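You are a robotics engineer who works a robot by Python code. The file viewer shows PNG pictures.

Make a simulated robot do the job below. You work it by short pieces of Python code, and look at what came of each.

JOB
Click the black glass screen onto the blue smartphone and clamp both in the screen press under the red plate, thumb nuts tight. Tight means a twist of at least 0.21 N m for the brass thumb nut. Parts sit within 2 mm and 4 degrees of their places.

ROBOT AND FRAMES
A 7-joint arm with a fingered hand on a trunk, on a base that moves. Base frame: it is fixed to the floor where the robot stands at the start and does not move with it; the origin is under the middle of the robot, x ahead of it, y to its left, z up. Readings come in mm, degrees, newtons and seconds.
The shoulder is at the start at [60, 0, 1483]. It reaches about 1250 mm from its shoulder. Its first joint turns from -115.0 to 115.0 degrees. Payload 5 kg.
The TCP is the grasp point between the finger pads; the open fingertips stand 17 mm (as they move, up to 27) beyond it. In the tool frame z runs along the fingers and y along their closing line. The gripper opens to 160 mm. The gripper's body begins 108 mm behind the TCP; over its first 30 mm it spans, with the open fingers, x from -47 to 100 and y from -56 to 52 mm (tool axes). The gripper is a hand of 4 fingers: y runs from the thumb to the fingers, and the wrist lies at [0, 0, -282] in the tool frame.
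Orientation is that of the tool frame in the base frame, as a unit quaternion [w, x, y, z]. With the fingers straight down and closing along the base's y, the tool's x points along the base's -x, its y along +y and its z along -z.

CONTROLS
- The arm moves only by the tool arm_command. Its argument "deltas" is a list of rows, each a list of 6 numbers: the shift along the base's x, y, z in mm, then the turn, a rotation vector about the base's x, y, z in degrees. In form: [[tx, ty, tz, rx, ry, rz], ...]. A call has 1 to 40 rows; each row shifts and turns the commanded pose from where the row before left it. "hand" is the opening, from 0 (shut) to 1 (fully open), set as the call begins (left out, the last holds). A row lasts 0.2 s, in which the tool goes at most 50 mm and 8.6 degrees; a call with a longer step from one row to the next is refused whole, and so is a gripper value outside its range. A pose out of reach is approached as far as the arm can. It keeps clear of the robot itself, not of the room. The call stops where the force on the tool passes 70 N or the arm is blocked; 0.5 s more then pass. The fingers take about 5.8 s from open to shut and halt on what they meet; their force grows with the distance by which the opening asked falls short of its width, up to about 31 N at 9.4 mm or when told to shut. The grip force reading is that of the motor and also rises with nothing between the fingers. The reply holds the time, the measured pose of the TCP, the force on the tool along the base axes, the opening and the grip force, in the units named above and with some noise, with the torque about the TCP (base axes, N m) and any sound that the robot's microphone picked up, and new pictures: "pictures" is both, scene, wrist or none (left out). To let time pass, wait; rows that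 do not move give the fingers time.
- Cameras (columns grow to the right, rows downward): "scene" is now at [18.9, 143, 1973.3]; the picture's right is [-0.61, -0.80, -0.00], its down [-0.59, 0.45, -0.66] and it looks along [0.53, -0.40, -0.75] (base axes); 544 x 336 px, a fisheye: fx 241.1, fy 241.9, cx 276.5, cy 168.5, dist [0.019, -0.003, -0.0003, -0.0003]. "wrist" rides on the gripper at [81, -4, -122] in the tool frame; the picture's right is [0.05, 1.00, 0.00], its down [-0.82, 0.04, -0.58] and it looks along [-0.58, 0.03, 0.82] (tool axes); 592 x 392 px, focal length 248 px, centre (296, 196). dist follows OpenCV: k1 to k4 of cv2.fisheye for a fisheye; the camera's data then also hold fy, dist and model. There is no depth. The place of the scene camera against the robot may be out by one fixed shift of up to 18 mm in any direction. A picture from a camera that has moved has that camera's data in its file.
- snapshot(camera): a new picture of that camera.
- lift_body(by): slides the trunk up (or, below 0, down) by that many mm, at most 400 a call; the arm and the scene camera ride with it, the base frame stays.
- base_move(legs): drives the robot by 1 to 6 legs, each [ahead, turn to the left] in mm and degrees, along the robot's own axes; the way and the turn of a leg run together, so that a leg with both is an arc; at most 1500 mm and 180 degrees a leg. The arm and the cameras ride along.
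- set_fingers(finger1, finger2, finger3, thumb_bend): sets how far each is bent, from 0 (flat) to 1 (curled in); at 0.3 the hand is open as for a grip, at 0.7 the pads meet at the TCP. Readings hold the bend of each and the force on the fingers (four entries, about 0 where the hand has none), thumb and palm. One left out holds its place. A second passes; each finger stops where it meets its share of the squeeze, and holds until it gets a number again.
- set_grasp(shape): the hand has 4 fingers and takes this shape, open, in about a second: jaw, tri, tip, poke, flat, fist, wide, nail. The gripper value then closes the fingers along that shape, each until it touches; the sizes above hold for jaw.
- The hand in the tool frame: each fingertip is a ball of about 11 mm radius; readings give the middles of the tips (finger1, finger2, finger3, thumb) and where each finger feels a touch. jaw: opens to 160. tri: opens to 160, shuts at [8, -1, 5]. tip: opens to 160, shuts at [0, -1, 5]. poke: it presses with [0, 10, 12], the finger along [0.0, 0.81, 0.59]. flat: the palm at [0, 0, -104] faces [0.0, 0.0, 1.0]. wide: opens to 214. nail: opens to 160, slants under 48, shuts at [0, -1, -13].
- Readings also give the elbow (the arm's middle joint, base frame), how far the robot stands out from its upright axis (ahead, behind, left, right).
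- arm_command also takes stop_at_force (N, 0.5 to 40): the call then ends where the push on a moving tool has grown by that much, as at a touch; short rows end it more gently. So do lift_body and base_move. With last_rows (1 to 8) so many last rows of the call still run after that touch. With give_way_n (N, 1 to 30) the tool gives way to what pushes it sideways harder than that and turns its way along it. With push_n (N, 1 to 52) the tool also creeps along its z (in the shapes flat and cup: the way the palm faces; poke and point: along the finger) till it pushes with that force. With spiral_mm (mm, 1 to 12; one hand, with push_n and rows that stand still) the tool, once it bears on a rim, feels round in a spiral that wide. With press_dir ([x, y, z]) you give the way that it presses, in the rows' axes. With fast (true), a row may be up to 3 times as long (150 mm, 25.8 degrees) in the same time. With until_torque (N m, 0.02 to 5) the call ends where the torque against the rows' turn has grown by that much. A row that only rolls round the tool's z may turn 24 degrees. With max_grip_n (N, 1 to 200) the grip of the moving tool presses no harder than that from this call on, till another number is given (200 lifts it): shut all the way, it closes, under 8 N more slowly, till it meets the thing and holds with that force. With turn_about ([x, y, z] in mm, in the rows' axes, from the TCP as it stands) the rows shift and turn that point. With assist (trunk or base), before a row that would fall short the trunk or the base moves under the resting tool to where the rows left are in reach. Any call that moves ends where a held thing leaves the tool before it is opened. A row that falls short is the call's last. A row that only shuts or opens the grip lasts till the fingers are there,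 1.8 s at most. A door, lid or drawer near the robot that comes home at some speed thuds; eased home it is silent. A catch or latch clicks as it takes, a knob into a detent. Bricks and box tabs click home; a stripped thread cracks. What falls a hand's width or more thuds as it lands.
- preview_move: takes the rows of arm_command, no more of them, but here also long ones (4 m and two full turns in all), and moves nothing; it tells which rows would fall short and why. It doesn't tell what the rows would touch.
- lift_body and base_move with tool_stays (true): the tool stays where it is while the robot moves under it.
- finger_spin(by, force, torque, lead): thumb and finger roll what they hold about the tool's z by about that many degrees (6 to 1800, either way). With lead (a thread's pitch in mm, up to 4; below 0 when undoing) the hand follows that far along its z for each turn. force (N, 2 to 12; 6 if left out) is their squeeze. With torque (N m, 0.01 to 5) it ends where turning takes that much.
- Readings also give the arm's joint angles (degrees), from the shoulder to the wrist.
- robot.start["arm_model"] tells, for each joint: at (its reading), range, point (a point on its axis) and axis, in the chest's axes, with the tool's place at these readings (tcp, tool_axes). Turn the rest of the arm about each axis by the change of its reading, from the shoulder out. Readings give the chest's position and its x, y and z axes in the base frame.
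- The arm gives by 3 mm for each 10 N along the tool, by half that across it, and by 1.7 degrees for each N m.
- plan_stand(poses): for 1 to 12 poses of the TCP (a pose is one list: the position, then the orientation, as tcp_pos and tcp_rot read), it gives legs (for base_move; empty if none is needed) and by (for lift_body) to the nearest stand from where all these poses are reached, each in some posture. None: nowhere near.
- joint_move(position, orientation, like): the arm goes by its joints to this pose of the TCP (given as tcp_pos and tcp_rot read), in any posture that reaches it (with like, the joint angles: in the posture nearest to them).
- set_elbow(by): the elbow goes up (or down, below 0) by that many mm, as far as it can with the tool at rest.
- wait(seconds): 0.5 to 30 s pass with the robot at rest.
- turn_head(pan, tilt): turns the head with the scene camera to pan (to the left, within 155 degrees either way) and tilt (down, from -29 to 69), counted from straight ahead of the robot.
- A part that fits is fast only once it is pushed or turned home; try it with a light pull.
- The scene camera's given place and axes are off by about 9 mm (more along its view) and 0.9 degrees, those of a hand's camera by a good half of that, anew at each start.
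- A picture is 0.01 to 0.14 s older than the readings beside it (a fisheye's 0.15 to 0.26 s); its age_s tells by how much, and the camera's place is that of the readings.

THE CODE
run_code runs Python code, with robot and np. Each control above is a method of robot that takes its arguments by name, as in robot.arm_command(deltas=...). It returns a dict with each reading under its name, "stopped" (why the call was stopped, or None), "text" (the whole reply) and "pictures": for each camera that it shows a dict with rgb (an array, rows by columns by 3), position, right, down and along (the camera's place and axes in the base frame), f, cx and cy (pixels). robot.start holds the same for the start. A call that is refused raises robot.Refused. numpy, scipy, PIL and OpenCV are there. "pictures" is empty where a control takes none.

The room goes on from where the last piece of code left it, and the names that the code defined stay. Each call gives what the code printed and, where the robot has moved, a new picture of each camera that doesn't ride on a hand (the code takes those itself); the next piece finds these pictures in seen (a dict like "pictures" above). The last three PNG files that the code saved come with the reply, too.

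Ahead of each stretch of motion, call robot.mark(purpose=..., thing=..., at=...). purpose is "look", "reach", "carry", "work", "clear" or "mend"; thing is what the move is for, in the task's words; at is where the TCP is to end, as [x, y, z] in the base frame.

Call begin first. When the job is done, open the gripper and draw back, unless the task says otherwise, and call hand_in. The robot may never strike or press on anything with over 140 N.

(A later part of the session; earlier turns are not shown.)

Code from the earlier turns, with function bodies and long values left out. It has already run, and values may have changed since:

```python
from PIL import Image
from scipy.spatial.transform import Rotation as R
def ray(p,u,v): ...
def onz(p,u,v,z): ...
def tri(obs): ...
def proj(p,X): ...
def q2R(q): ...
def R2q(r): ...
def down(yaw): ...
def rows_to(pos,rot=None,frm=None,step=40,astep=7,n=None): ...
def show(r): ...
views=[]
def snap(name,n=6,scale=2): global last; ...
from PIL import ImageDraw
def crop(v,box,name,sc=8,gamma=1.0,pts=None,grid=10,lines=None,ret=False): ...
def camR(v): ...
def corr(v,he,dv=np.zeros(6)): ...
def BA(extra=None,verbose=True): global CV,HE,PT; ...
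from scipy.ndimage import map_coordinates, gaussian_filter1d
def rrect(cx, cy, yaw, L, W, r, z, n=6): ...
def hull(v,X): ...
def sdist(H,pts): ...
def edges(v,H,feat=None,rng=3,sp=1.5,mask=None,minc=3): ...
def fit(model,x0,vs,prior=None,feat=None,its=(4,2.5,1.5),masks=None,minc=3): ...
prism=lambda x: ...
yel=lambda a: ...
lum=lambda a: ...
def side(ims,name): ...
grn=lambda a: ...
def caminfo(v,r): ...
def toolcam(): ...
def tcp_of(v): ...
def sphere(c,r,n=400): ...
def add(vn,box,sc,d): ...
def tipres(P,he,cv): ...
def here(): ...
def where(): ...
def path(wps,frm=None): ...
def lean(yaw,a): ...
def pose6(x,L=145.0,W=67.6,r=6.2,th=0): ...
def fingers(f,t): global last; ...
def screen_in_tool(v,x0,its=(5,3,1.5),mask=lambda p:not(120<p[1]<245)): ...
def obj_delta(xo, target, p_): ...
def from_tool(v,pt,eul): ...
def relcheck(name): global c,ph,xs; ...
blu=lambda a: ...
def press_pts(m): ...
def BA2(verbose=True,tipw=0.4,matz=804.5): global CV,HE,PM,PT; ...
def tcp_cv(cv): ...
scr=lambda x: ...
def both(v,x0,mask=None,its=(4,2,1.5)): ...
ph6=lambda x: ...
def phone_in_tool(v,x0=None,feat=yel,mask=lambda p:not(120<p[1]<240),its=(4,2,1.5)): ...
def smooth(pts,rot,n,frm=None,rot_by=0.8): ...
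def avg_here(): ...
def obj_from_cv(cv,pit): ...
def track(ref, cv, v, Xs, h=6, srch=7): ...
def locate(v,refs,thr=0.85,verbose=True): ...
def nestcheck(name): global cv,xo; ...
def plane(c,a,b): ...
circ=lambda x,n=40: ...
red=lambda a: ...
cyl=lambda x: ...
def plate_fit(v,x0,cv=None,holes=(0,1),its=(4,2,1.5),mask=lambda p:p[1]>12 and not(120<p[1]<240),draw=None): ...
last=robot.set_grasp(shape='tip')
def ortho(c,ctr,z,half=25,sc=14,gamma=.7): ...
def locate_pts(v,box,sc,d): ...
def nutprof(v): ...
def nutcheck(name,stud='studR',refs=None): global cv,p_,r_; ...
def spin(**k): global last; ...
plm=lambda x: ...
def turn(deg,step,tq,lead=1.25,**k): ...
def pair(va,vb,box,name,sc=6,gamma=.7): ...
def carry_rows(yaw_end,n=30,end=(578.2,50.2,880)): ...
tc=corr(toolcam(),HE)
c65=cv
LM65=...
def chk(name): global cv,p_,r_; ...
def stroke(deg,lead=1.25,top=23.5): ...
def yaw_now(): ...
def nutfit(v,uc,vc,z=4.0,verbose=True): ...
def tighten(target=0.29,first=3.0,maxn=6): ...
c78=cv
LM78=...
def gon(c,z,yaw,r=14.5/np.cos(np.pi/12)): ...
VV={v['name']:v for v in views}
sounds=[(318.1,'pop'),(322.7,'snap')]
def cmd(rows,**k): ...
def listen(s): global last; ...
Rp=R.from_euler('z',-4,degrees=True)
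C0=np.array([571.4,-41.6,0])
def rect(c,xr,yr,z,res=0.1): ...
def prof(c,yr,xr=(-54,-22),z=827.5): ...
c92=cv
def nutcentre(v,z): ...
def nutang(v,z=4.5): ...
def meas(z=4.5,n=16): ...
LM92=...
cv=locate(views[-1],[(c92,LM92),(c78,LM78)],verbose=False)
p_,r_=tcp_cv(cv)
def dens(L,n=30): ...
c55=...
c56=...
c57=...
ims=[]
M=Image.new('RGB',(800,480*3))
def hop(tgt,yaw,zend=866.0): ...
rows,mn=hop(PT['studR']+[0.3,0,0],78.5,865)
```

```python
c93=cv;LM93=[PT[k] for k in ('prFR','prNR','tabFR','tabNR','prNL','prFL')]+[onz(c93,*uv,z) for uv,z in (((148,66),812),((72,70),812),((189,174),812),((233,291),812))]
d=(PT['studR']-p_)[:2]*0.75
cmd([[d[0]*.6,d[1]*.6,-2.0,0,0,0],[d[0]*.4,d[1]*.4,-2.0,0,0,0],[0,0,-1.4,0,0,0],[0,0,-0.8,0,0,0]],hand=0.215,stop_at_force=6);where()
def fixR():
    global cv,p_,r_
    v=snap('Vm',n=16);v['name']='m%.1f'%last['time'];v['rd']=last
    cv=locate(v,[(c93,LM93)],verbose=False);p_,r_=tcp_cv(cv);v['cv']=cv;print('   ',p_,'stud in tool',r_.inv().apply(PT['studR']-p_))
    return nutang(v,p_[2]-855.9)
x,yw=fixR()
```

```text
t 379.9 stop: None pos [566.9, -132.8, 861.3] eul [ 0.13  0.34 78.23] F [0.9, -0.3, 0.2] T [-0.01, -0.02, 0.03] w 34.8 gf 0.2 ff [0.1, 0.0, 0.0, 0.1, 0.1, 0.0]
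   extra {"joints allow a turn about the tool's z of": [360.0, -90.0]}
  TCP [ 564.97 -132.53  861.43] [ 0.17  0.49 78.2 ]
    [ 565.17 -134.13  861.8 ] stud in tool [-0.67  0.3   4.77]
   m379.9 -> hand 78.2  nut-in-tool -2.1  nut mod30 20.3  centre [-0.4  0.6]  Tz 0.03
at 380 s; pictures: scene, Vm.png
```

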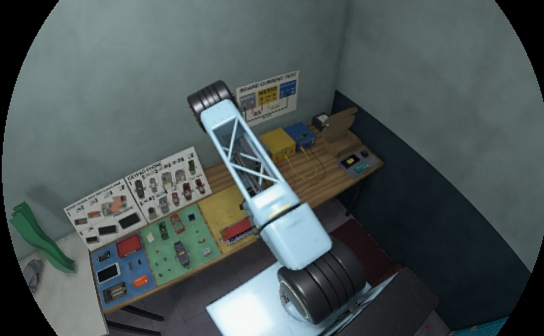

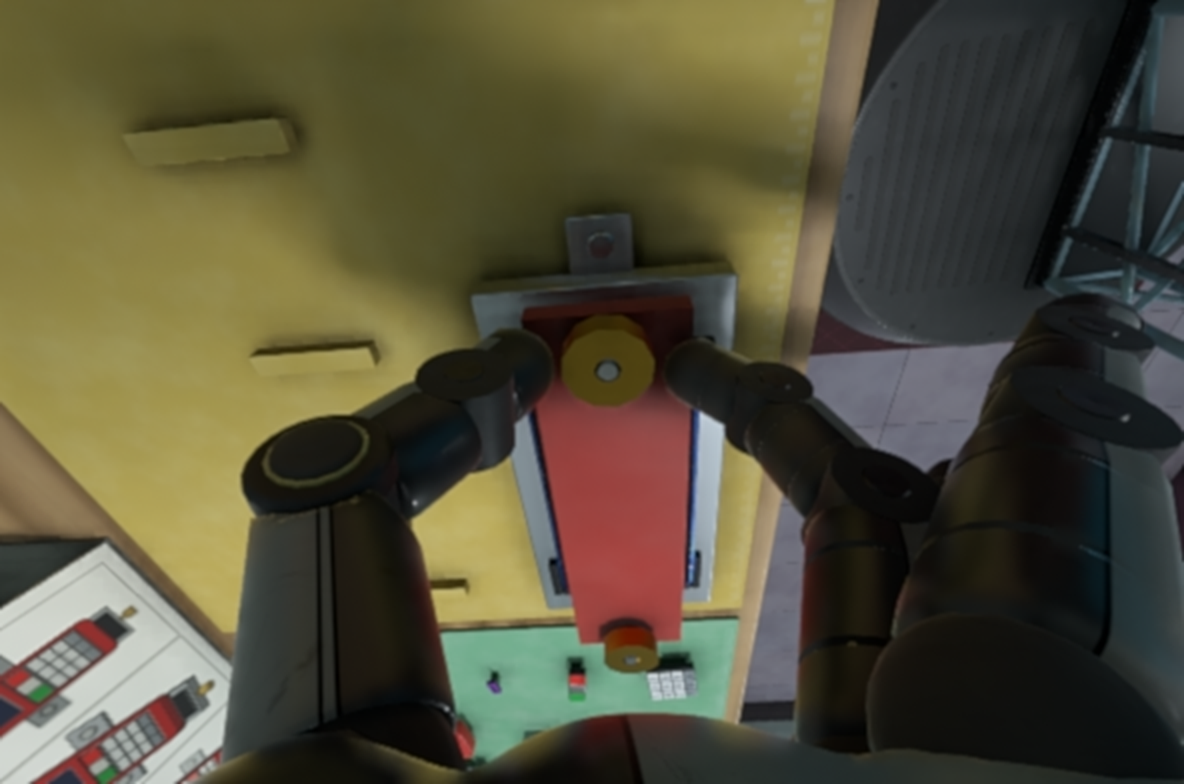

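```python
def farend(v):
    c=v['cv'];o=[]
    for xr in ((-26,-19),(19,26)):
        a=rect(c,xr,(92,115),841.4,0.05).mean(0);g=np.linalg.norm(gaussian_filter1d(a,10,axis=0,order=1),axis=1);o.append(92+np.argmax(g)*0.05)
    # edge shift along the plate -> height
    cam=Rp.inv().apply(c['position']-C0);k=(cam[2]-841.4)/(103.3-cam[1])
    print('    far end lift',np.round((np.array(o)-103.3)*k,2));return (np.mean(o)-103.3)*k
farend(views[-2]);farend(views[-1])
for c,n in ((c55,'v55'),(c56,'v56')): VV[n]['cv']=c;farend(VV[n])
cmd([[-0.05,0.2,-0.9,0,0,0]]*2+[[0]*6]*3,hand=0,max_grip_n=200);print(last['fingertips'])
if last['grip_force']<25: cmd([[0]*6]*2)
x,yw=fixR();farend(views[-1])
```

```text
far end lift [-0.76 -0.79]
    far end lift [-0.53 -0.79]
    far end lift [5.66 1.43]
    far end lift [5.6  2.17]
t 382.0 stop: None pos [565.1, -133.5, 860.3] eul [-0.05  0.48 78.07] F [1.0, -1.7, 2.6] T [-0.03, -0.05, -0.03] w 23.1 gf 30.9 ff [0.0, 28.8, 0.0, 0.0, 32.8, 0.0]
   extra {'mean force': [0.68, -1.32, 2.49], 'touch': [None, [-0.2, 15.0, 6.1], None, [-1.0, -15.3, 5.3]], "joints allow a turn about the tool's z of": [360.0, -90.0], 'heard': 'snap'}
[[30.2, 104.7, 0.0], [-0.3, 22.3, 5.7], [-29.8, 94.7, 4.3], [0.2, -23.7, 3.9]]
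    [ 565.33 -133.99  860.57] stud in tool [-0.49  0.45  3.54]
   m382.0 -> hand 78.1  nut-in-tool -1.9  nut mod30 20.0  centre [-0.3  0.7]  Tz -0.03
    far end lift [-0.21 -0.42]
at 382 s; pictures: scene, Vm.png
```

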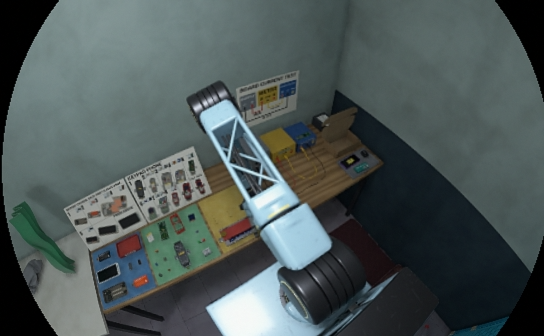

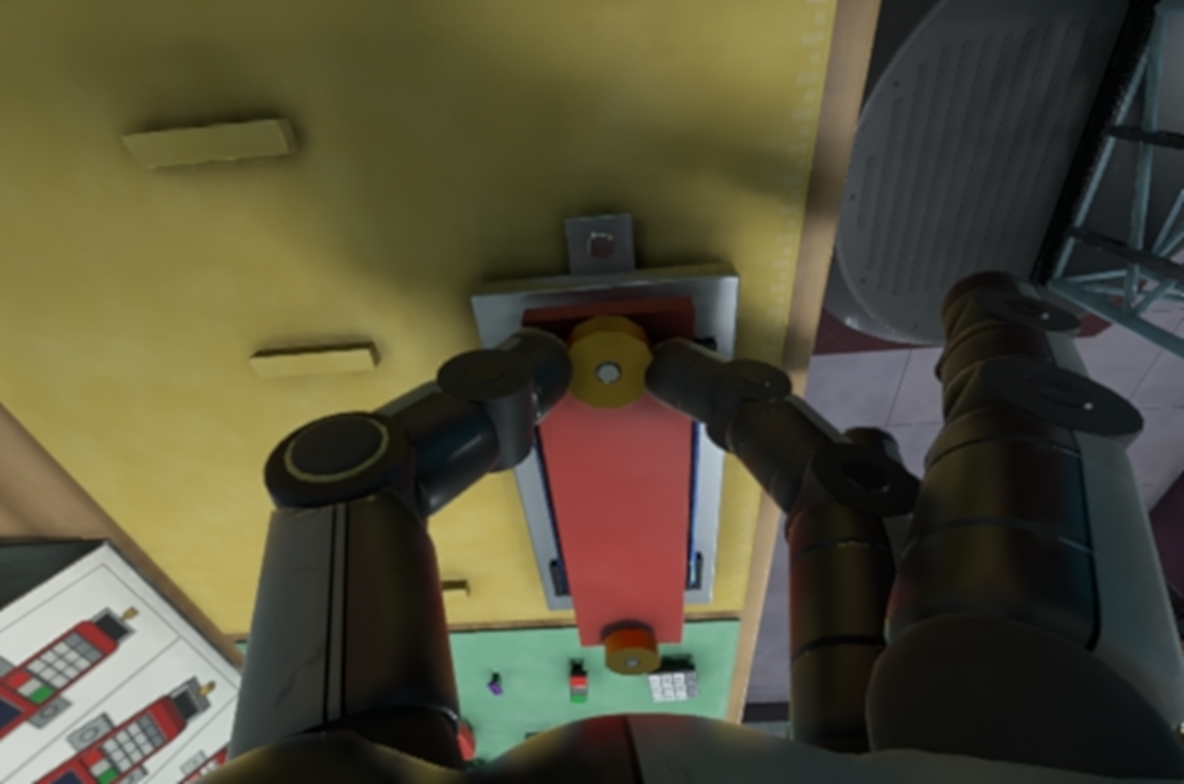

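```python
cmd([[0,0,0,0,0,4.0]]*5)
x,yw=fixR();farend(views[-1])
print(sounds[-3:])
```

```text
t 383.4 stop: None pos [564.9, -133.6, 860.2] eul [-0.04  0.57 98.03] F [0.0, 0.4, 6.5] T [0.04, -0.07, -0.13] w 23.0 gf 30.9 ff [0.1, 32.0, 0.0, 0.0, 36.9, 0.0]
   extra {'touch': [None, [-0.1, 15.4, 5.9], None, [-0.3, -16.3, 6.1]], "joints allow a turn about the tool's z of": [360.0, -80.0]}
    [ 565.2  -133.92  860.39] stud in tool [-0.53  0.15  3.35]
   m383.4 -> hand 98.1  nut-in-tool 0.7  nut mod30 7.3  centre [-0.4  0.6]  Tz -0.13
    far end lift [-0.29 -0.45]
[(375.6, 'snap'), (378.6, 'pop'), (382.0, 'snap')]
at 383 s; pictures: scene, Vm.png
```

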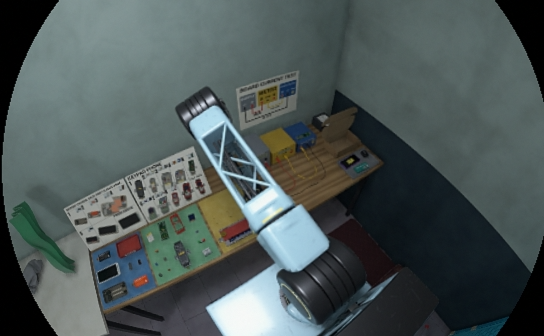

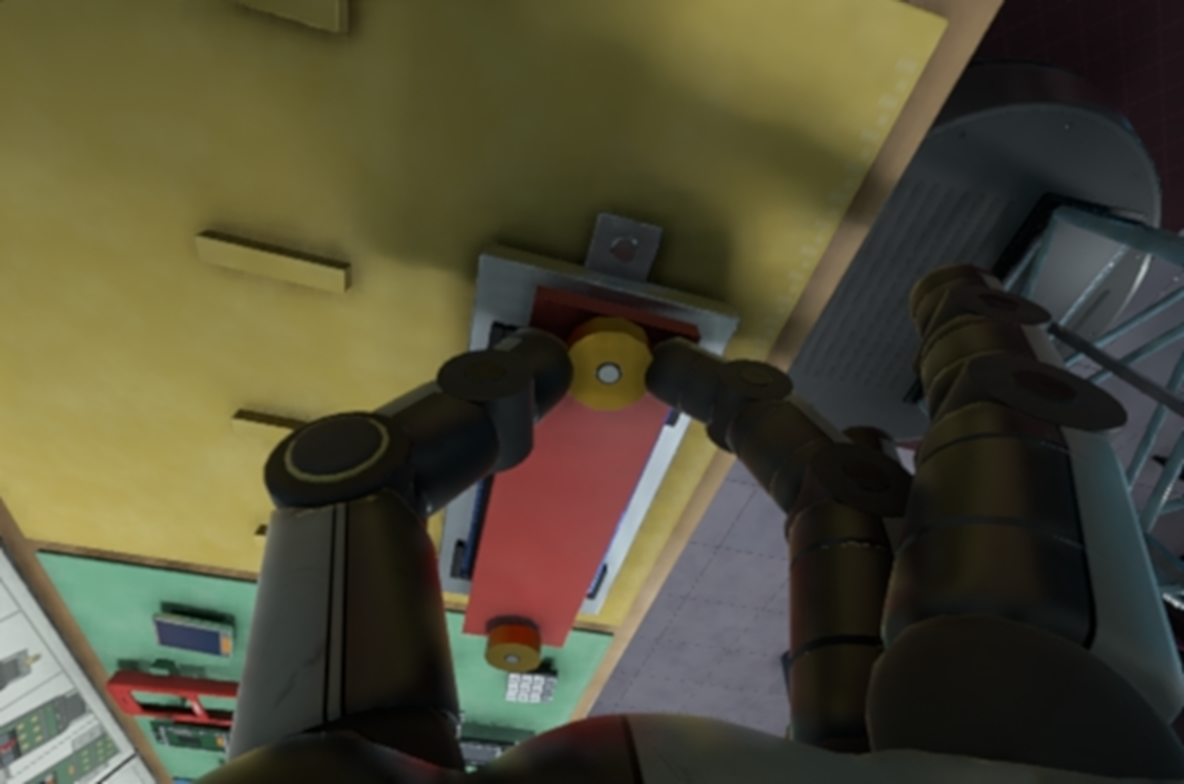

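```python
for i in range(3):
    cmd([[0,0,0.35 if i==0 else 0.02,0,0,5.0]]*2)
    x,yw=fixR();farend(views[-1])
print(sounds[-3:])
```

```text
t 384.3 stop: None pos [564.7, -133.5, 860.3] eul [ -0.11   0.35 108.07] F [-0.1, 0.1, 3.6] T [0.01, 0.02, -0.07] w 23.0 gf 31.5 ff [0.0, 31.5, 0.0, 0.0, 34.2, 0.0]
   extra {'touch': [None, [-0.4, 15.2, 6.1], None, [-0.9, -15.1, 4.2]], "joints allow a turn about the tool's z of": [360.0, -70.0]}
    [ 565.34 -133.67  859.93] stud in tool [-0.34  0.28  2.9 ]
   m384.3 -> hand 108.1  nut-in-tool -1.5  nut mod30 19.6  centre [-0.3  0.6]  Tz -0.07
    far end lift [-0.57  0.84]
t 385.0 stop: None pos [564.6, -133.4, 860.3] eul [ -0.02   0.26 117.99] F [0.1, -0.7, 3.3] T [0.04, 0.01, -0.08] w 23.0 gf 31.1 ff [0.0, 31.4, 0.0, 0.1, 34.1, 0.0]
   extra {'touch': [None, [0.5, 14.6, 6.0], None, [-0.8, -14.3, 5.0]], "joints allow a turn about the tool's z of": [360.0, -60.0]}
    [ 565.19 -133.05  859.69] stud in tool [0.24 0.37 2.66]
   m385.0 -> hand 118.1  nut-in-tool -2.0  nut mod30 0.1  centre [-0.1  0.8]  Tz -0.08
    far end lift [-5.76  5.81]
t 385.7 stop: None pos [565.5, -130.9, 859.7] eul [ -0.1    0.21 128.05] F [0.4, -0.9, 4.1] T [0.03, -0.03, -0.05] w 23.0 gf 31.3 ff [0.0, 31.3, 0.0, 0.0, 34.6, 0.0]
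   extra {'touch': [None, [-0.2, 15.4, 5.5], None, [-1.2, -16.1, 5.8]], "joints allow a turn about the tool's z of": [360.0, -50.0]}
    [ 565.01 -133.11  860.01] stud in tool [0.23 0.22 2.98]
   m385.7 -> hand 128.1  nut-in-tool -0.9  nut mod30 8.9  centre [-0.3  0.6]  Tz -0.05
    far end lift [-4.14  5.6 ]
[(375.6, 'snap'), (378.6, 'pop'), (382.0, 'snap')]
at 386 s; pictures: scene, Vm.png
```

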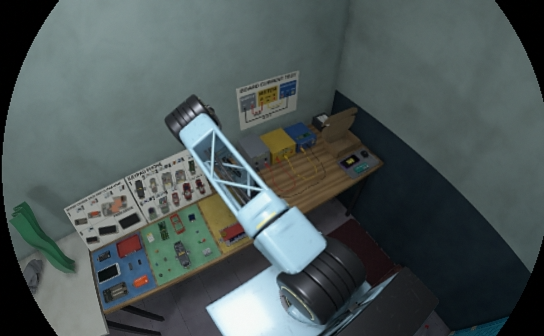

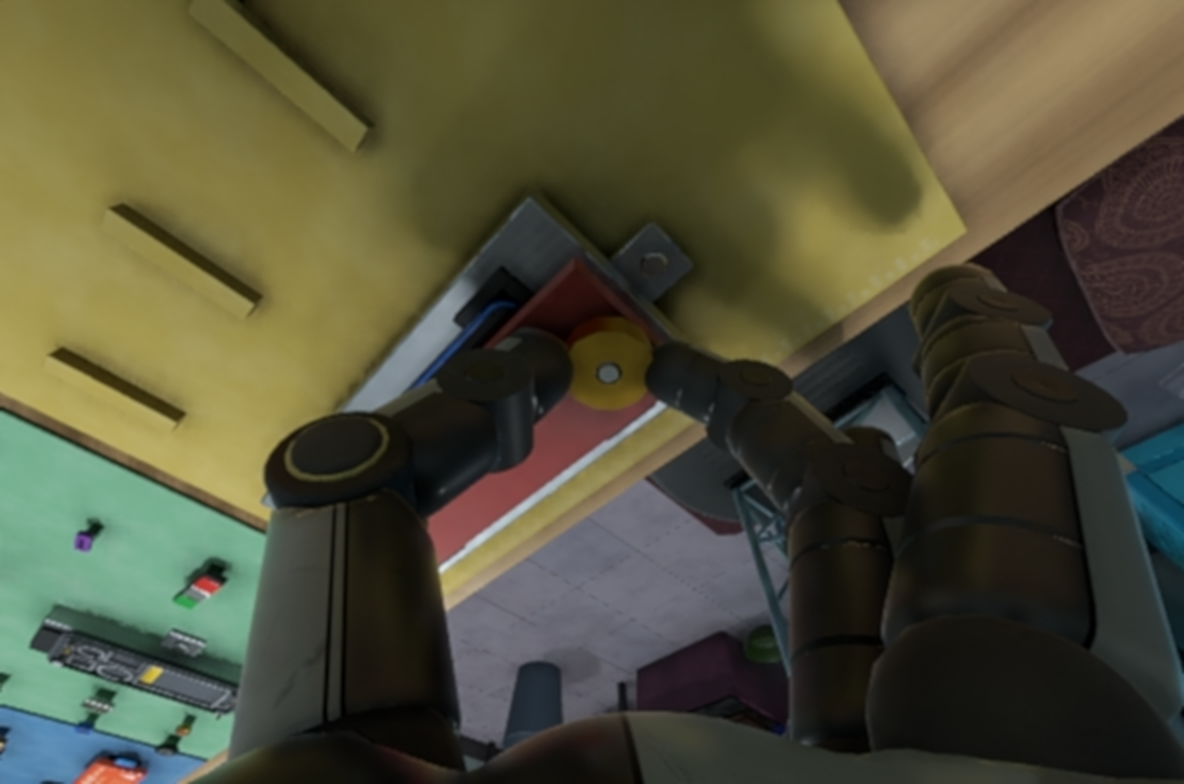

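```python
cmd([[0,0,0.25,0,0,-4.8]]*3)
x,yw=fixR()
robot.mark(purpose='clear',thing='first brass thumb nut',at=[565,-133.4,862])
cmd([[0,0,0,0,0,0]]*3+[[0,0,0.5,0,0,0],[0,0,1.0,0,0,0],[0,0,1.0,0,0,0]],hand=0.26)
x,yw=fixR()
print(sounds[-3:])
```

```text
t 386.5 stop: None pos [565.5, -130.9, 859.7] eul [ -0.12   0.19 114.24] F [0.3, 0.9, 2.5] T [0.03, 0.02, 0.08] w 23.0 gf 30.8 ff [0.0, 30.3, 0.0, 0.0, 35.8, 0.0]
   extra {'touch': [None, [0.5, 15.1, 5.6], None, [0.6, -15.1, 5.0]], "joints allow a turn about the tool's z of": [360.0, -60.0]}
    [ 564.98 -133.36  859.47] stud in tool [0.08 0.04 2.44]
   m386.5 -> hand 114.3  nut-in-tool -1.7  nut mod30 26.0  centre [0.2 0.6]  Tz 0.08
t 389.6 stop: None pos [565.4, -132.1, 860.5] eul [ -0.12   0.19 114.08] F [-0.4, 0.0, 0.0] T [-0.02, 0.0, 0.0] w 41.8 gf 0.1 ff [0.1, 0.0, 0.0, 0.0, 0.0, 0.0]
   extra {"joints allow a turn about the tool's z of": [360.0, -50.0], 'heard': 'pop'}
    [ 565.54 -132.95  861.95] stud in tool [0.21 0.7  4.92]
   m389.6 -> hand 114.1  nut-in-tool -2.1  nut mod30 26.2  centre [-0.2  1. ]  Tz 0.00
[(378.6, 'pop'), (382.0, 'snap'), (389.6, 'pop')]
at 390 s; pictures: scene, Vm.png
```

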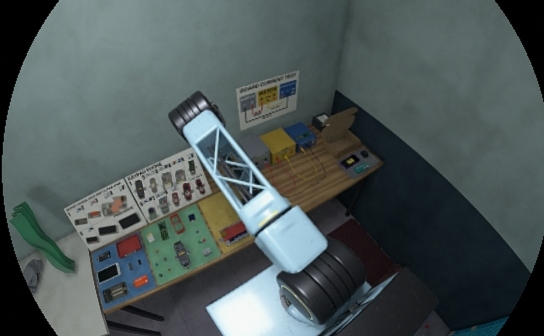

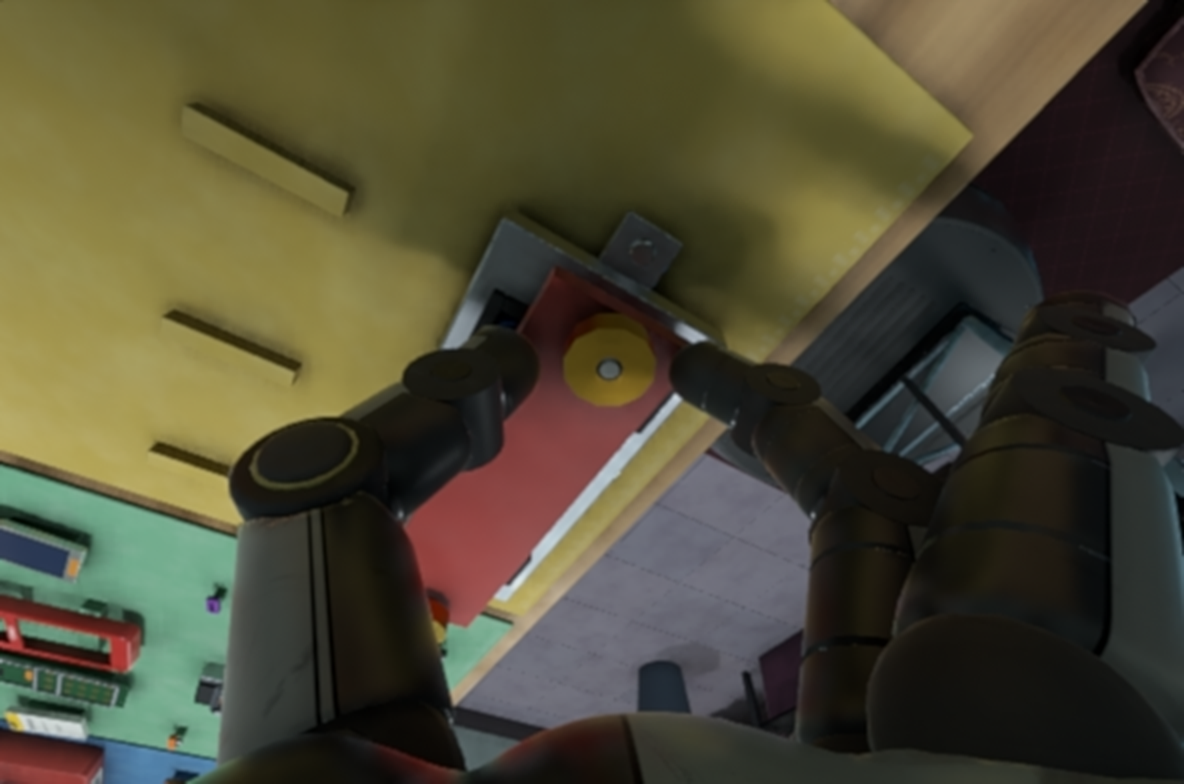

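```python
robot.mark(purpose='mend',thing='first brass thumb nut (even out the clamp)',at=[565.0,-133.4,860.2])
cmd([[-0.15,-0.1,-0.7,0,0,0]]*2+[[0]*6]*3,hand=0,max_grip_n=20)
if last['grip_force']<15: cmd([[0]*6]*2)
x,yw=fixR()
cmd([[0,0,0,0,0,6.0]]*3)
x,yw=fixR()
cmd([[0,0,0,0,0,0]]*2+[[0,0,0.5,0,0,0],[0,0,0.8,0,0,0]],hand=0.215)
listen(1.0)
x,yw=fixR()
print(sounds[-4:])
```

```text
t 392.1 stop: None pos [564.4, -132.4, 860.4] eul [ -0.12   0.19 114.08] F [0.5, -0.1, 0.3] T [0.04, 0.01, 0.0] w 24.6 gf 19.3 ff [0.0, 17.5, 0.0, 0.0, 17.6, 0.0]
   extra {'mean force': [0.35, 0.4, 0.29], 'touch': [None, [-0.2, 14.8, 5.4], None, [-0.4, -14.4, 4.3]], "joints allow a turn about the tool's z of": [360.0, -50.0], 'heard': 'snap'}
    [ 565.22 -133.54  861.19] stud in tool [-0.2   0.17  4.16]
   m392.1 -> hand 114.0  nut-in-tool -1.8  nut mod30 25.8  centre [-0.6  0.6]  Tz 0.00
t 393.1 stop: None pos [564.3, -132.3, 860.3] eul [  0.06   0.15 131.59] F [0.6, -0.6, 2.3] T [-0.01, 0.05, -0.03] w 24.6 gf 20.1 ff [0.1, 17.8, 0.0, 0.0, 17.9, 0.1]
   extra {'touch': [None, [-0.4, 14.9, 6.0], None, [-0.5, -14.0, 4.3]], "joints allow a turn about the tool's z of": [360.0, -50.0]}
    [ 565.17 -133.61  861.88] stud in tool [-0.28 -0.    4.85]
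   m393.1 -> hand 131.6  nut-in-tool -3.2  nut mod30 14.8  centre [-0.8  1.1]  Tz -0.03
t 395.2 stop: None pos [564.4, -132.0, 860.9] eul [  0.06   0.15 131.59] F [0.7, 0.2, 0.5] T [-0.01, 0.0, 0.02] w 36.2 gf 0.1 ff [0.1, 0.0, 0.1, 0.1, 0.1, 0.0]
   extra {"joints allow a turn about the tool's z of": [360.0, -50.0]}
t 396.2 None 36.2 [0.0, 0.0, 0.1, 0.1, 0.0, 0.0]
    [ 565.21 -132.78  860.96] stud in tool [0.33 0.6  3.94]
   m396.2 -> hand 131.5  nut-in-tool -2.1  nut mod30 13.6  centre [0.2 0.8]  Tz 0.05
[(378.6, 'pop'), (382.0, 'snap'), (389.6, 'pop'), (392.1, 'snap')]
at 396 s; pictures: scene, Vm.png
```

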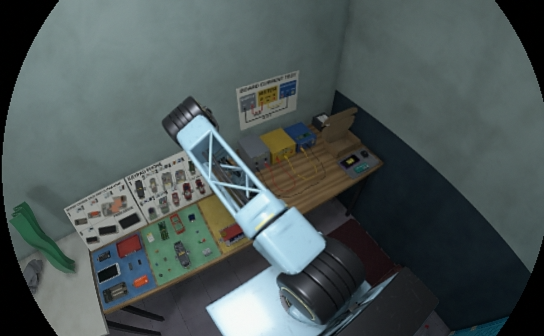

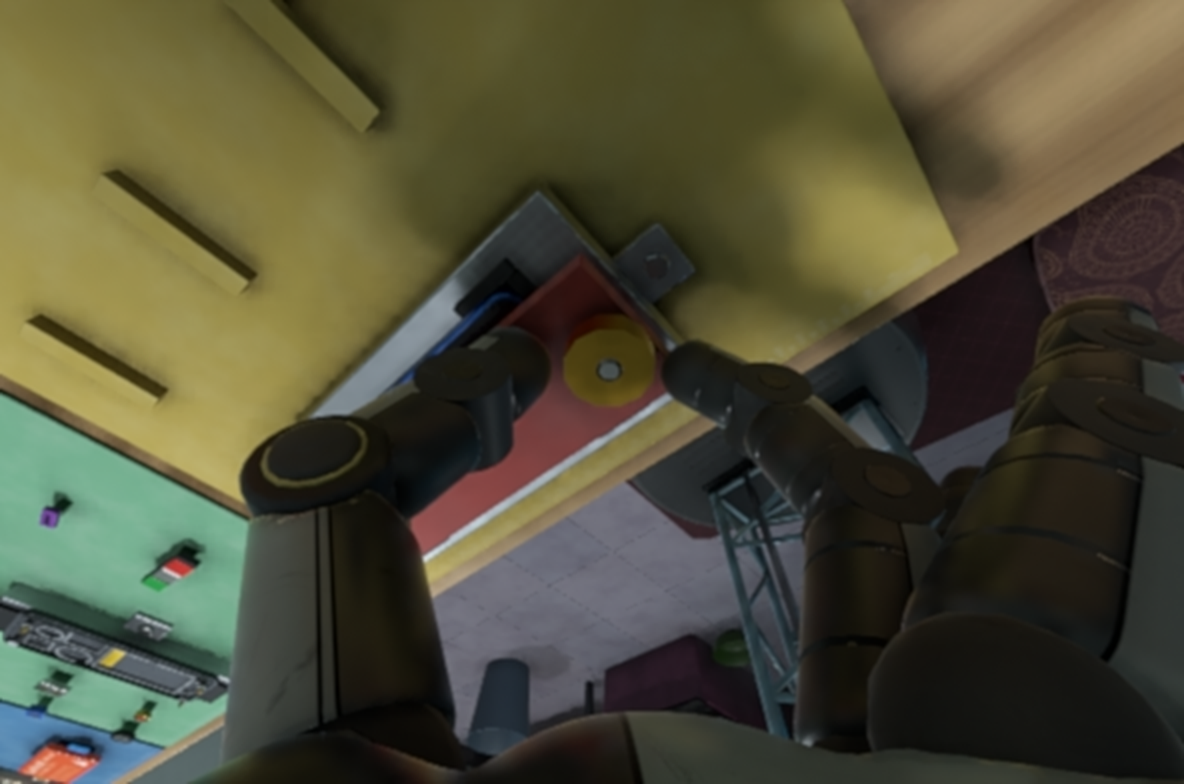

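```python
robot.mark(purpose='reach',thing='second brass thumb nut',at=[577.8,50.2,860.8])
rows,mn=hop(PT['studL']+[0,0.8,0],139.5,866)
cmd(rows,hand=0.25);where();print(last['joint angles'])
def fixL(refs,ztop=855.7):
    global cv,p_,r_
    v=snap('Vm',n=16);v['name']='m%.1f'%last['time'];v['rd']=last
    cv=locate(v,refs,verbose=False);p_,r_=tcp_cv(cv);v['cv']=cv;print('   ',p_,'stud in tool',r_.inv().apply(PT['studL']-p_))
    return nutang(v,p_[2]-ztop)
x,yw=fixL([(c65,LM65)],856.3)
print(sounds[-2:])
```

```text
clearance -0.5 max row [ 2.33 32.81  9.    0.    0.01  0.72]
t 399.1 stop: None pos [578.7, 51.1, 865.6] eul [  0.31   0.48 139.76] F [0.2, -0.2, -0.3] T [0.0, 0.03, -0.01] w 40.6 gf 0.1 ff [0.0, 0.0, 0.1, 0.1, 0.0, 0.1]
   extra {"joints allow a turn about the tool's z of": [360.0, -60.0]}
  TCP [579.18  50.57 866.54] [  0.32   0.55 139.86]
[-20.1, 72.7, -15.0, 110.2, -80.7, -13.9, -133.9]
    [578.79  50.83 865.84] stud in tool [-0.44  1.01  8.82]
   m399.1 -> hand 139.9  nut-in-tool 0.5  nut mod30 19.4  centre [-0.5  1.2]  Tz -0.01
[(389.6, 'pop'), (392.1, 'snap')]
at 399 s; pictures: scene, Vm.png
```

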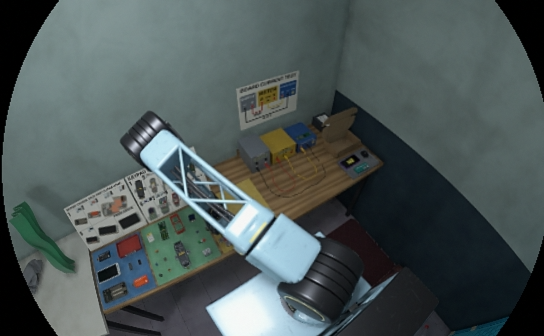

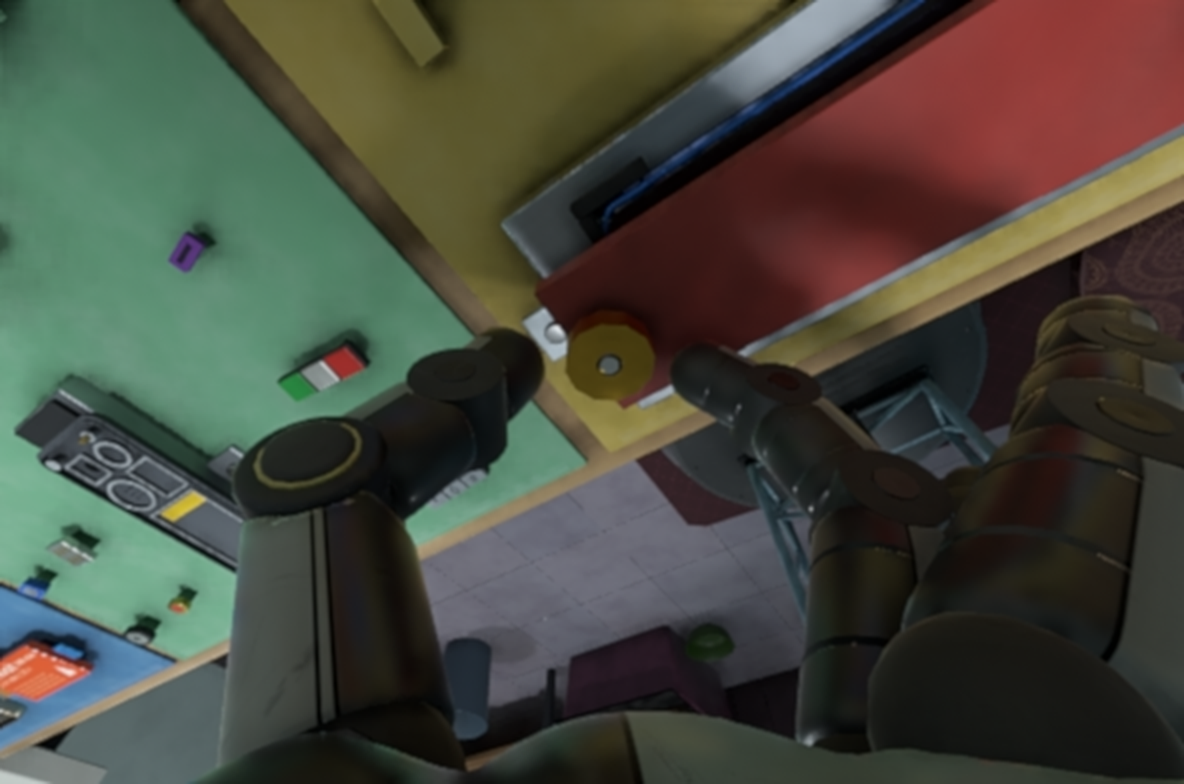

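```python
robot.mark(purpose='work',thing='second brass thumb nut (tighten)',at=[577.8,50.2,860.3])
cmd([[-0.35,-0.2,-2.0,0,0,0],[-0.25,-0.15,-1.9,0,0,0],[0,0,-0.8,0,0,0]]+[[0]*6]*2,hand=0,max_grip_n=26);print(last['fingertips'])
if last['grip_force']<20: cmd([[0]*6]*2)
x,yw=fixL([(c65,LM65)],856.3)
th=180+((yw-x[2])%30);print('theta',th)
off=r_.apply([x[0],0,0]);off[2]=0
cmd(stroke(th-38,top=18),turn_about=[float(a) for a in off]);where()
RL=[(c92,LM92),(c78,LM78)]
x,yw=fixL(RL)
print(sounds[-2:])
```

```text
t 400.6 stop: None pos [577.7, 50.8, 861.3] eul [  0.16   0.55 139.65] F [-0.3, 0.4, -0.7] T [0.02, -0.05, -0.05] w 24.9 gf 26.0 ff [0.1, 21.7, 0.0, 0.0, 21.9, 0.0]
   extra {'mean force': [0.13, 0.16, 0.14], 'touch': [None, [1.1, 14.2, 6.5], None, [-1.3, -14.8, 4.8]], "joints allow a turn about the tool's z of": [360.0, -60.0]}
[[29.7, 114.0, -6.1], [0.6, 20.7, 5.9], [-29.7, 114.3, -4.8], [0.1, -24.8, 3.1]]
    [578.43  49.54 863.07] stud in tool [-0.99 -0.21  6.03]
   m400.6 -> hand 139.7  nut-in-tool -1.8  nut mod30 21.5  centre [-1.4  0.2]  Tz -0.05
theta 201.5439638954838
t 403.2 stop: None pos [576.8, 51.6, 861.4] eul [ -0.21   0.42 -23.77] F [3.9, 0.6, 2.5] T [-0.08, 0.01, 0.1] w 24.6 gf 25.7 ff [0.0, 24.3, 0.0, 0.1, 23.5, 0.0]
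   extra {'touch': [None, [-0.4, 14.4, 5.4], None, [-0.6, -15.1, 5.9]], "joints allow a turn about the tool's z of": [340.0, -210.0], 'heard': 'pop'}
  TCP [576.68  50.92 862.29] [ -0.19   0.42 -23.73]
    [576.03  51.2  861.98] stud in tool [-2.08 -0.15  4.94]
   m403.2 -> hand -23.7  nut-in-tool -9.7  nut mod30 16.0  centre [-2.6 -0. ]  Tz 0.10
[(392.1, 'snap'), (403.2, 'pop')]
at 403 s; pictures: scene, Vm.png
```

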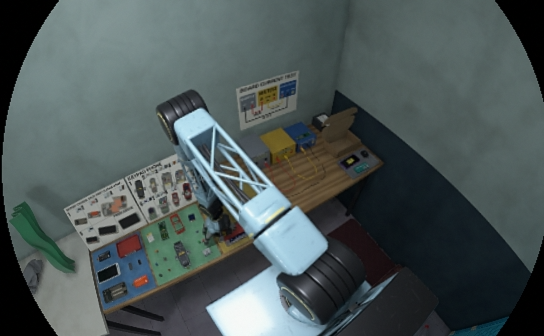

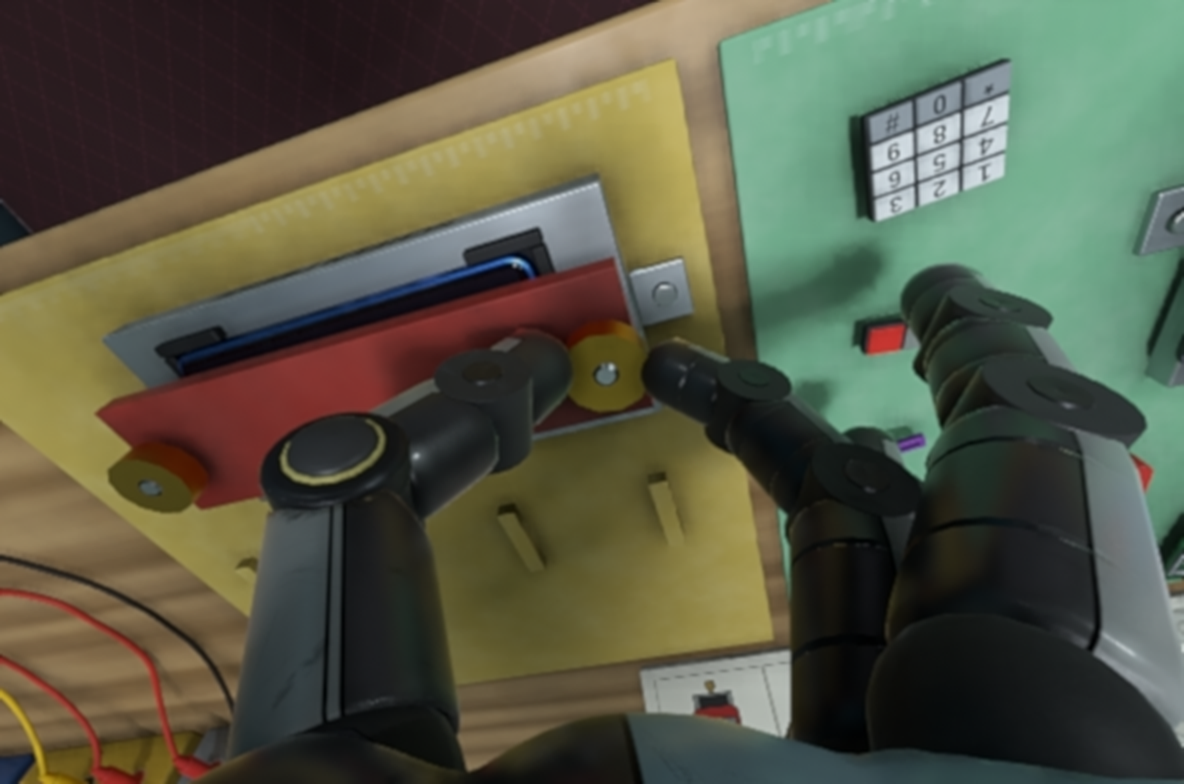

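```python
robot.mark(purpose='mend',thing='second brass thumb nut (even out the clamp)',at=[577.8,50.2,859.6])
cmd([[0]*6],hand=0.215)
x,yw=fixL(RL)
VV={v['name']:v for v in views}
def studfit(v,z):
    x,y=nutcentre(v,z);uv=proj(tc,np.array([[x,y,z]]))[0];xx,yw=nutfit(v,uv[0],uv[1],z,verbose=False)
    # rectified patch about the nut's centre, turned to the tool's axes
    g=np.arange(-7,7,0.05);X,Y=np.meshgrid(-g,g,indexing='ij')
    q=proj(tc,np.c_[X.ravel()+xx[0],Y.ravel()+xx[1],np.full(X.size,z)])
    a=np.stack([map_coordinates(v['rgb'][...,k],[q[:,1],q[:,0]],order=3).reshape(X.shape) for k in range(3)],-1)
    b=a[:,120:160,2].mean(1);gr=gaussian_filter1d(b,5,order=1);i=150+np.argmin(gr[150:]);
    return a,g[i]
names=['V80','V81','V82','m361.3','m363.6','m364.5','m365.2','m403.2',views[-1]['name'],'V79','m368.7','m370.5'];zs=[5.2,5.2,5.3,4,4.3,4.1,4.5,6.3,p_[2]-855.7,5.1,3.2,3.2]
ims=[]
for n,z in zip(names,zs):
    a,e=studfit(VV[n],z);print(n,round(e,2));im=Image.fromarray((np.clip(a/255,0,1)**.6*255).astype(np.uint8));ImageDraw.Draw(im).text((2,2),n,fill='white');ims.append(im)
M=Image.new('RGB',(280*4,280*3))
for i,im in enumerate(ims): M.paste(im,(i%4*280,i//4*280))
M.save('c1.png')
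for n in ('v41','v42','v43','v44','v45'): print(n,VV[n]['rd']['ft_force'],VV[n]['rd'].get('mean force'),VV[n]['rd']['gripper_width'])
```

```text
t 405.1 stop: None pos [576.8, 51.8, 861.3] eul [ -0.12   0.56 -23.77] F [0.9, 0.8, -0.1] T [0.01, 0.01, -0.01] w 35.5 gf 0.0 ff [0.0, 0.1, 0.1, 0.0, 0.0, 0.1]
   extra {'mean force': [0.64, -0.16, 0.64], "joints allow a turn about the tool's z of": [330.0, -210.0]}
    [576.08  51.27 861.92] stud in tool [-2.06 -0.24  4.87]
   m405.1 -> hand -23.7  nut-in-tool -9.1  nut mod30 15.4  centre [-2.6 -0.1]  Tz -0.01
V80 3.4
V81 3.35
V82 3.75
m361.3 3.7
m363.6 3.5
m364.5 3.8
m365.2 3.75
m403.2 3.5
m405.1 3.5
V79 3.6
m368.7 3.75
m370.5 3.7
v41 [-0.9, 1.4, 0.1] [-0.07, -0.09, 0.44] 52.6
v42 [0.1, 0.3, -2.2] None 52.6
v43 [1.0, 0.8, -3.9] None 52.6
v44 [0.1, 0.1, -3.3] None 52.3
v45 [0.5, 0.8, -1.6] None 52.4
at 405 s; pictures: scene, Vm.png, c1.png
```

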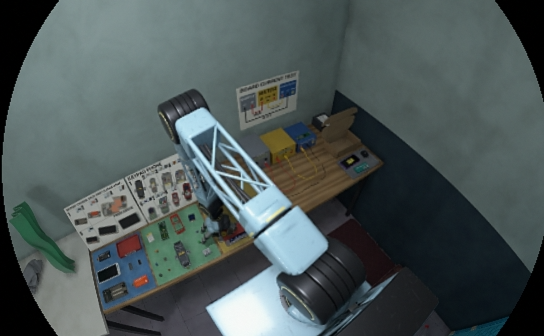

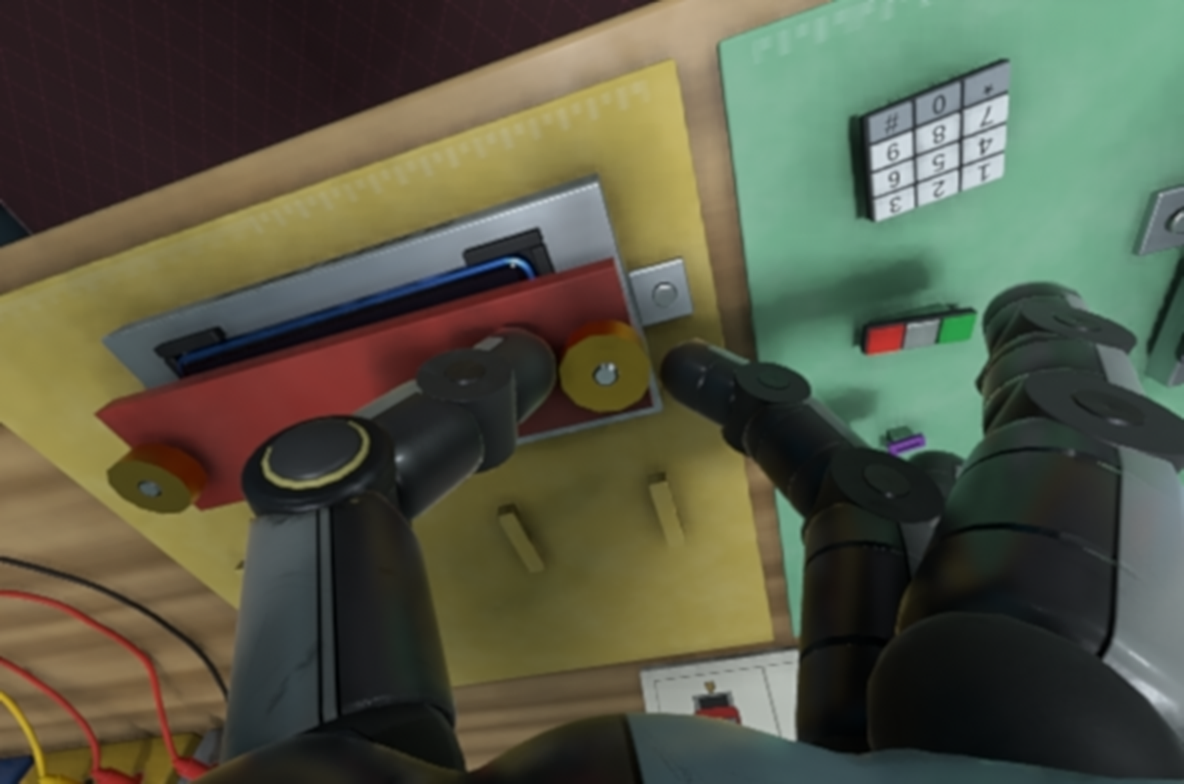

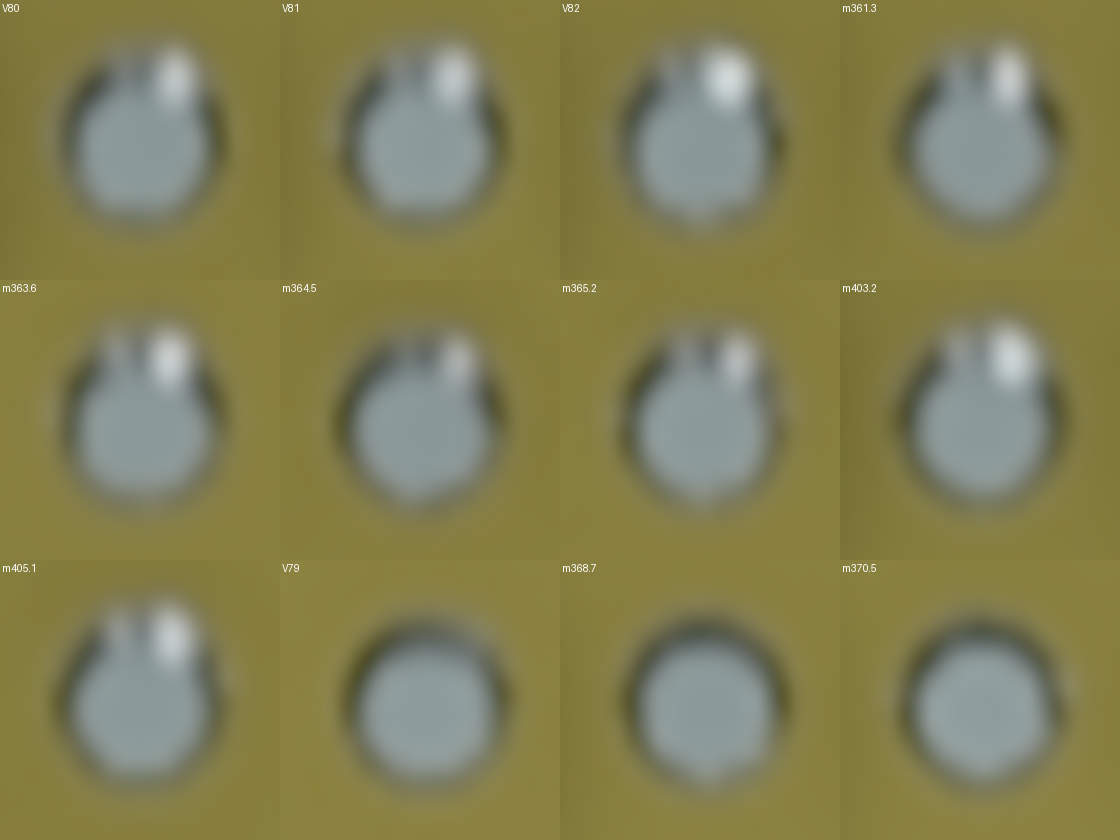

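```python
d=(PT['studL']-p_)[:2]*0.65
cmd([[d[0]*.5,d[1]*.5,-0.6,0,0,5.2],[d[0]*.5,d[1]*.5,-0.6,0,0,5.2]]+[[0,0,-0.5,0,0,0]]*5,stop_at_force=2.5);where()
x,yw=fixL(RL)
print(sounds[-2:])
```

```text
t 406.1 stop: stopped in row 3: the force on the tool changed by as much as was asked; the commanded pose now lies on the row's line, as far along as the tool got pos [577.1, 50.1, 859.4] eul [ -0.21   0.55 -19.11] F [-0.5, -0.2, 0.1] T [0.01, 0.0, -0.02] w 34.3 gf 0.1 ff [0.0, 0.1, 0.0, 0.0, 0.0, 0.0]
   extra {"joints allow a turn about the tool's z of": [340.0, -200.0], 'stopped in row 3': "the force on the tool changed by as much as was asked; the commanded pose now lies on the row's line, as far along as the tool got"}
  TCP [575.95  51.39 860.78] [ -0.24   0.57 -19.09]
    [575.31  50.83 860.16] stud in tool [-2.61  0.27  3.1 ]
   m406.1 -> hand -19.1  nut-in-tool -4.6  nut mod30 15.5  centre [-3.2  0.4]  Tz -0.02
[(392.1, 'snap'), (403.2, 'pop')]
at 406 s; pictures: scene, Vm.png
```

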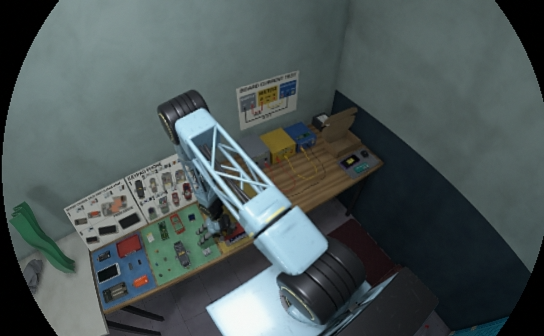

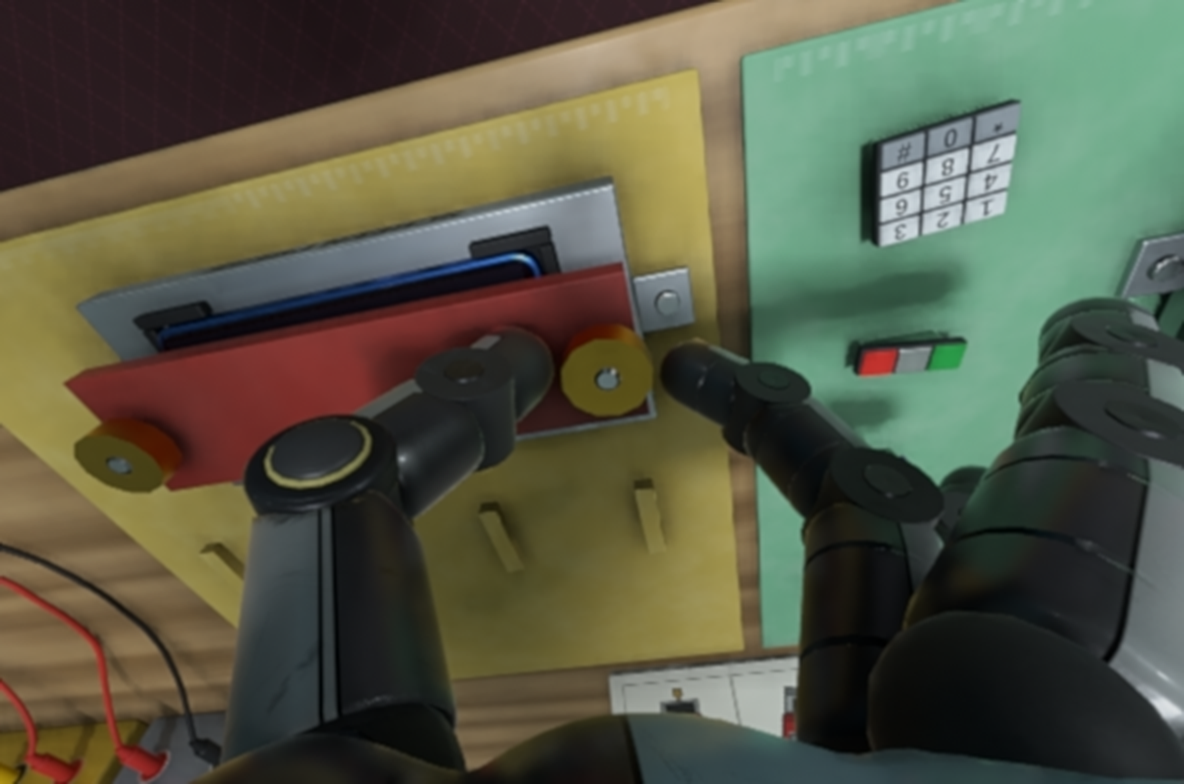

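```python
d=(PT['studL']-p_)[:2]*0.8
cmd([[d[0]*.5,d[1]*.5,-0.35,0,0,2.7]]*2);where()
x,yw=fixL(RL)
print(sounds[-2:])
```

```text
t 406.8 stop: None pos [577.8, 49.7, 860.7] eul [ -0.17   0.44 -14.02] F [0.1, 0.1, -0.1] T [-0.01, -0.02, -0.01] w 34.3 gf 0.2 ff [0.0, 0.0, 0.1, 0.1, 0.0, 0.0]
   extra {"joints allow a turn about the tool's z of": [340.0, -200.0]}
  TCP [575.92  49.48 861.67] [ -0.29   0.43 -14.02]
    [576.92  49.73 860.38] stud in tool [-0.78  0.71  3.35]
   m406.8 -> hand -14.0  nut-in-tool 0.8  nut mod30 15.1  centre [-1.3  0.9]  Tz -0.01
[(392.1, 'snap'), (403.2, 'pop')]
at 407 s; pictures: scene, Vm.png
```

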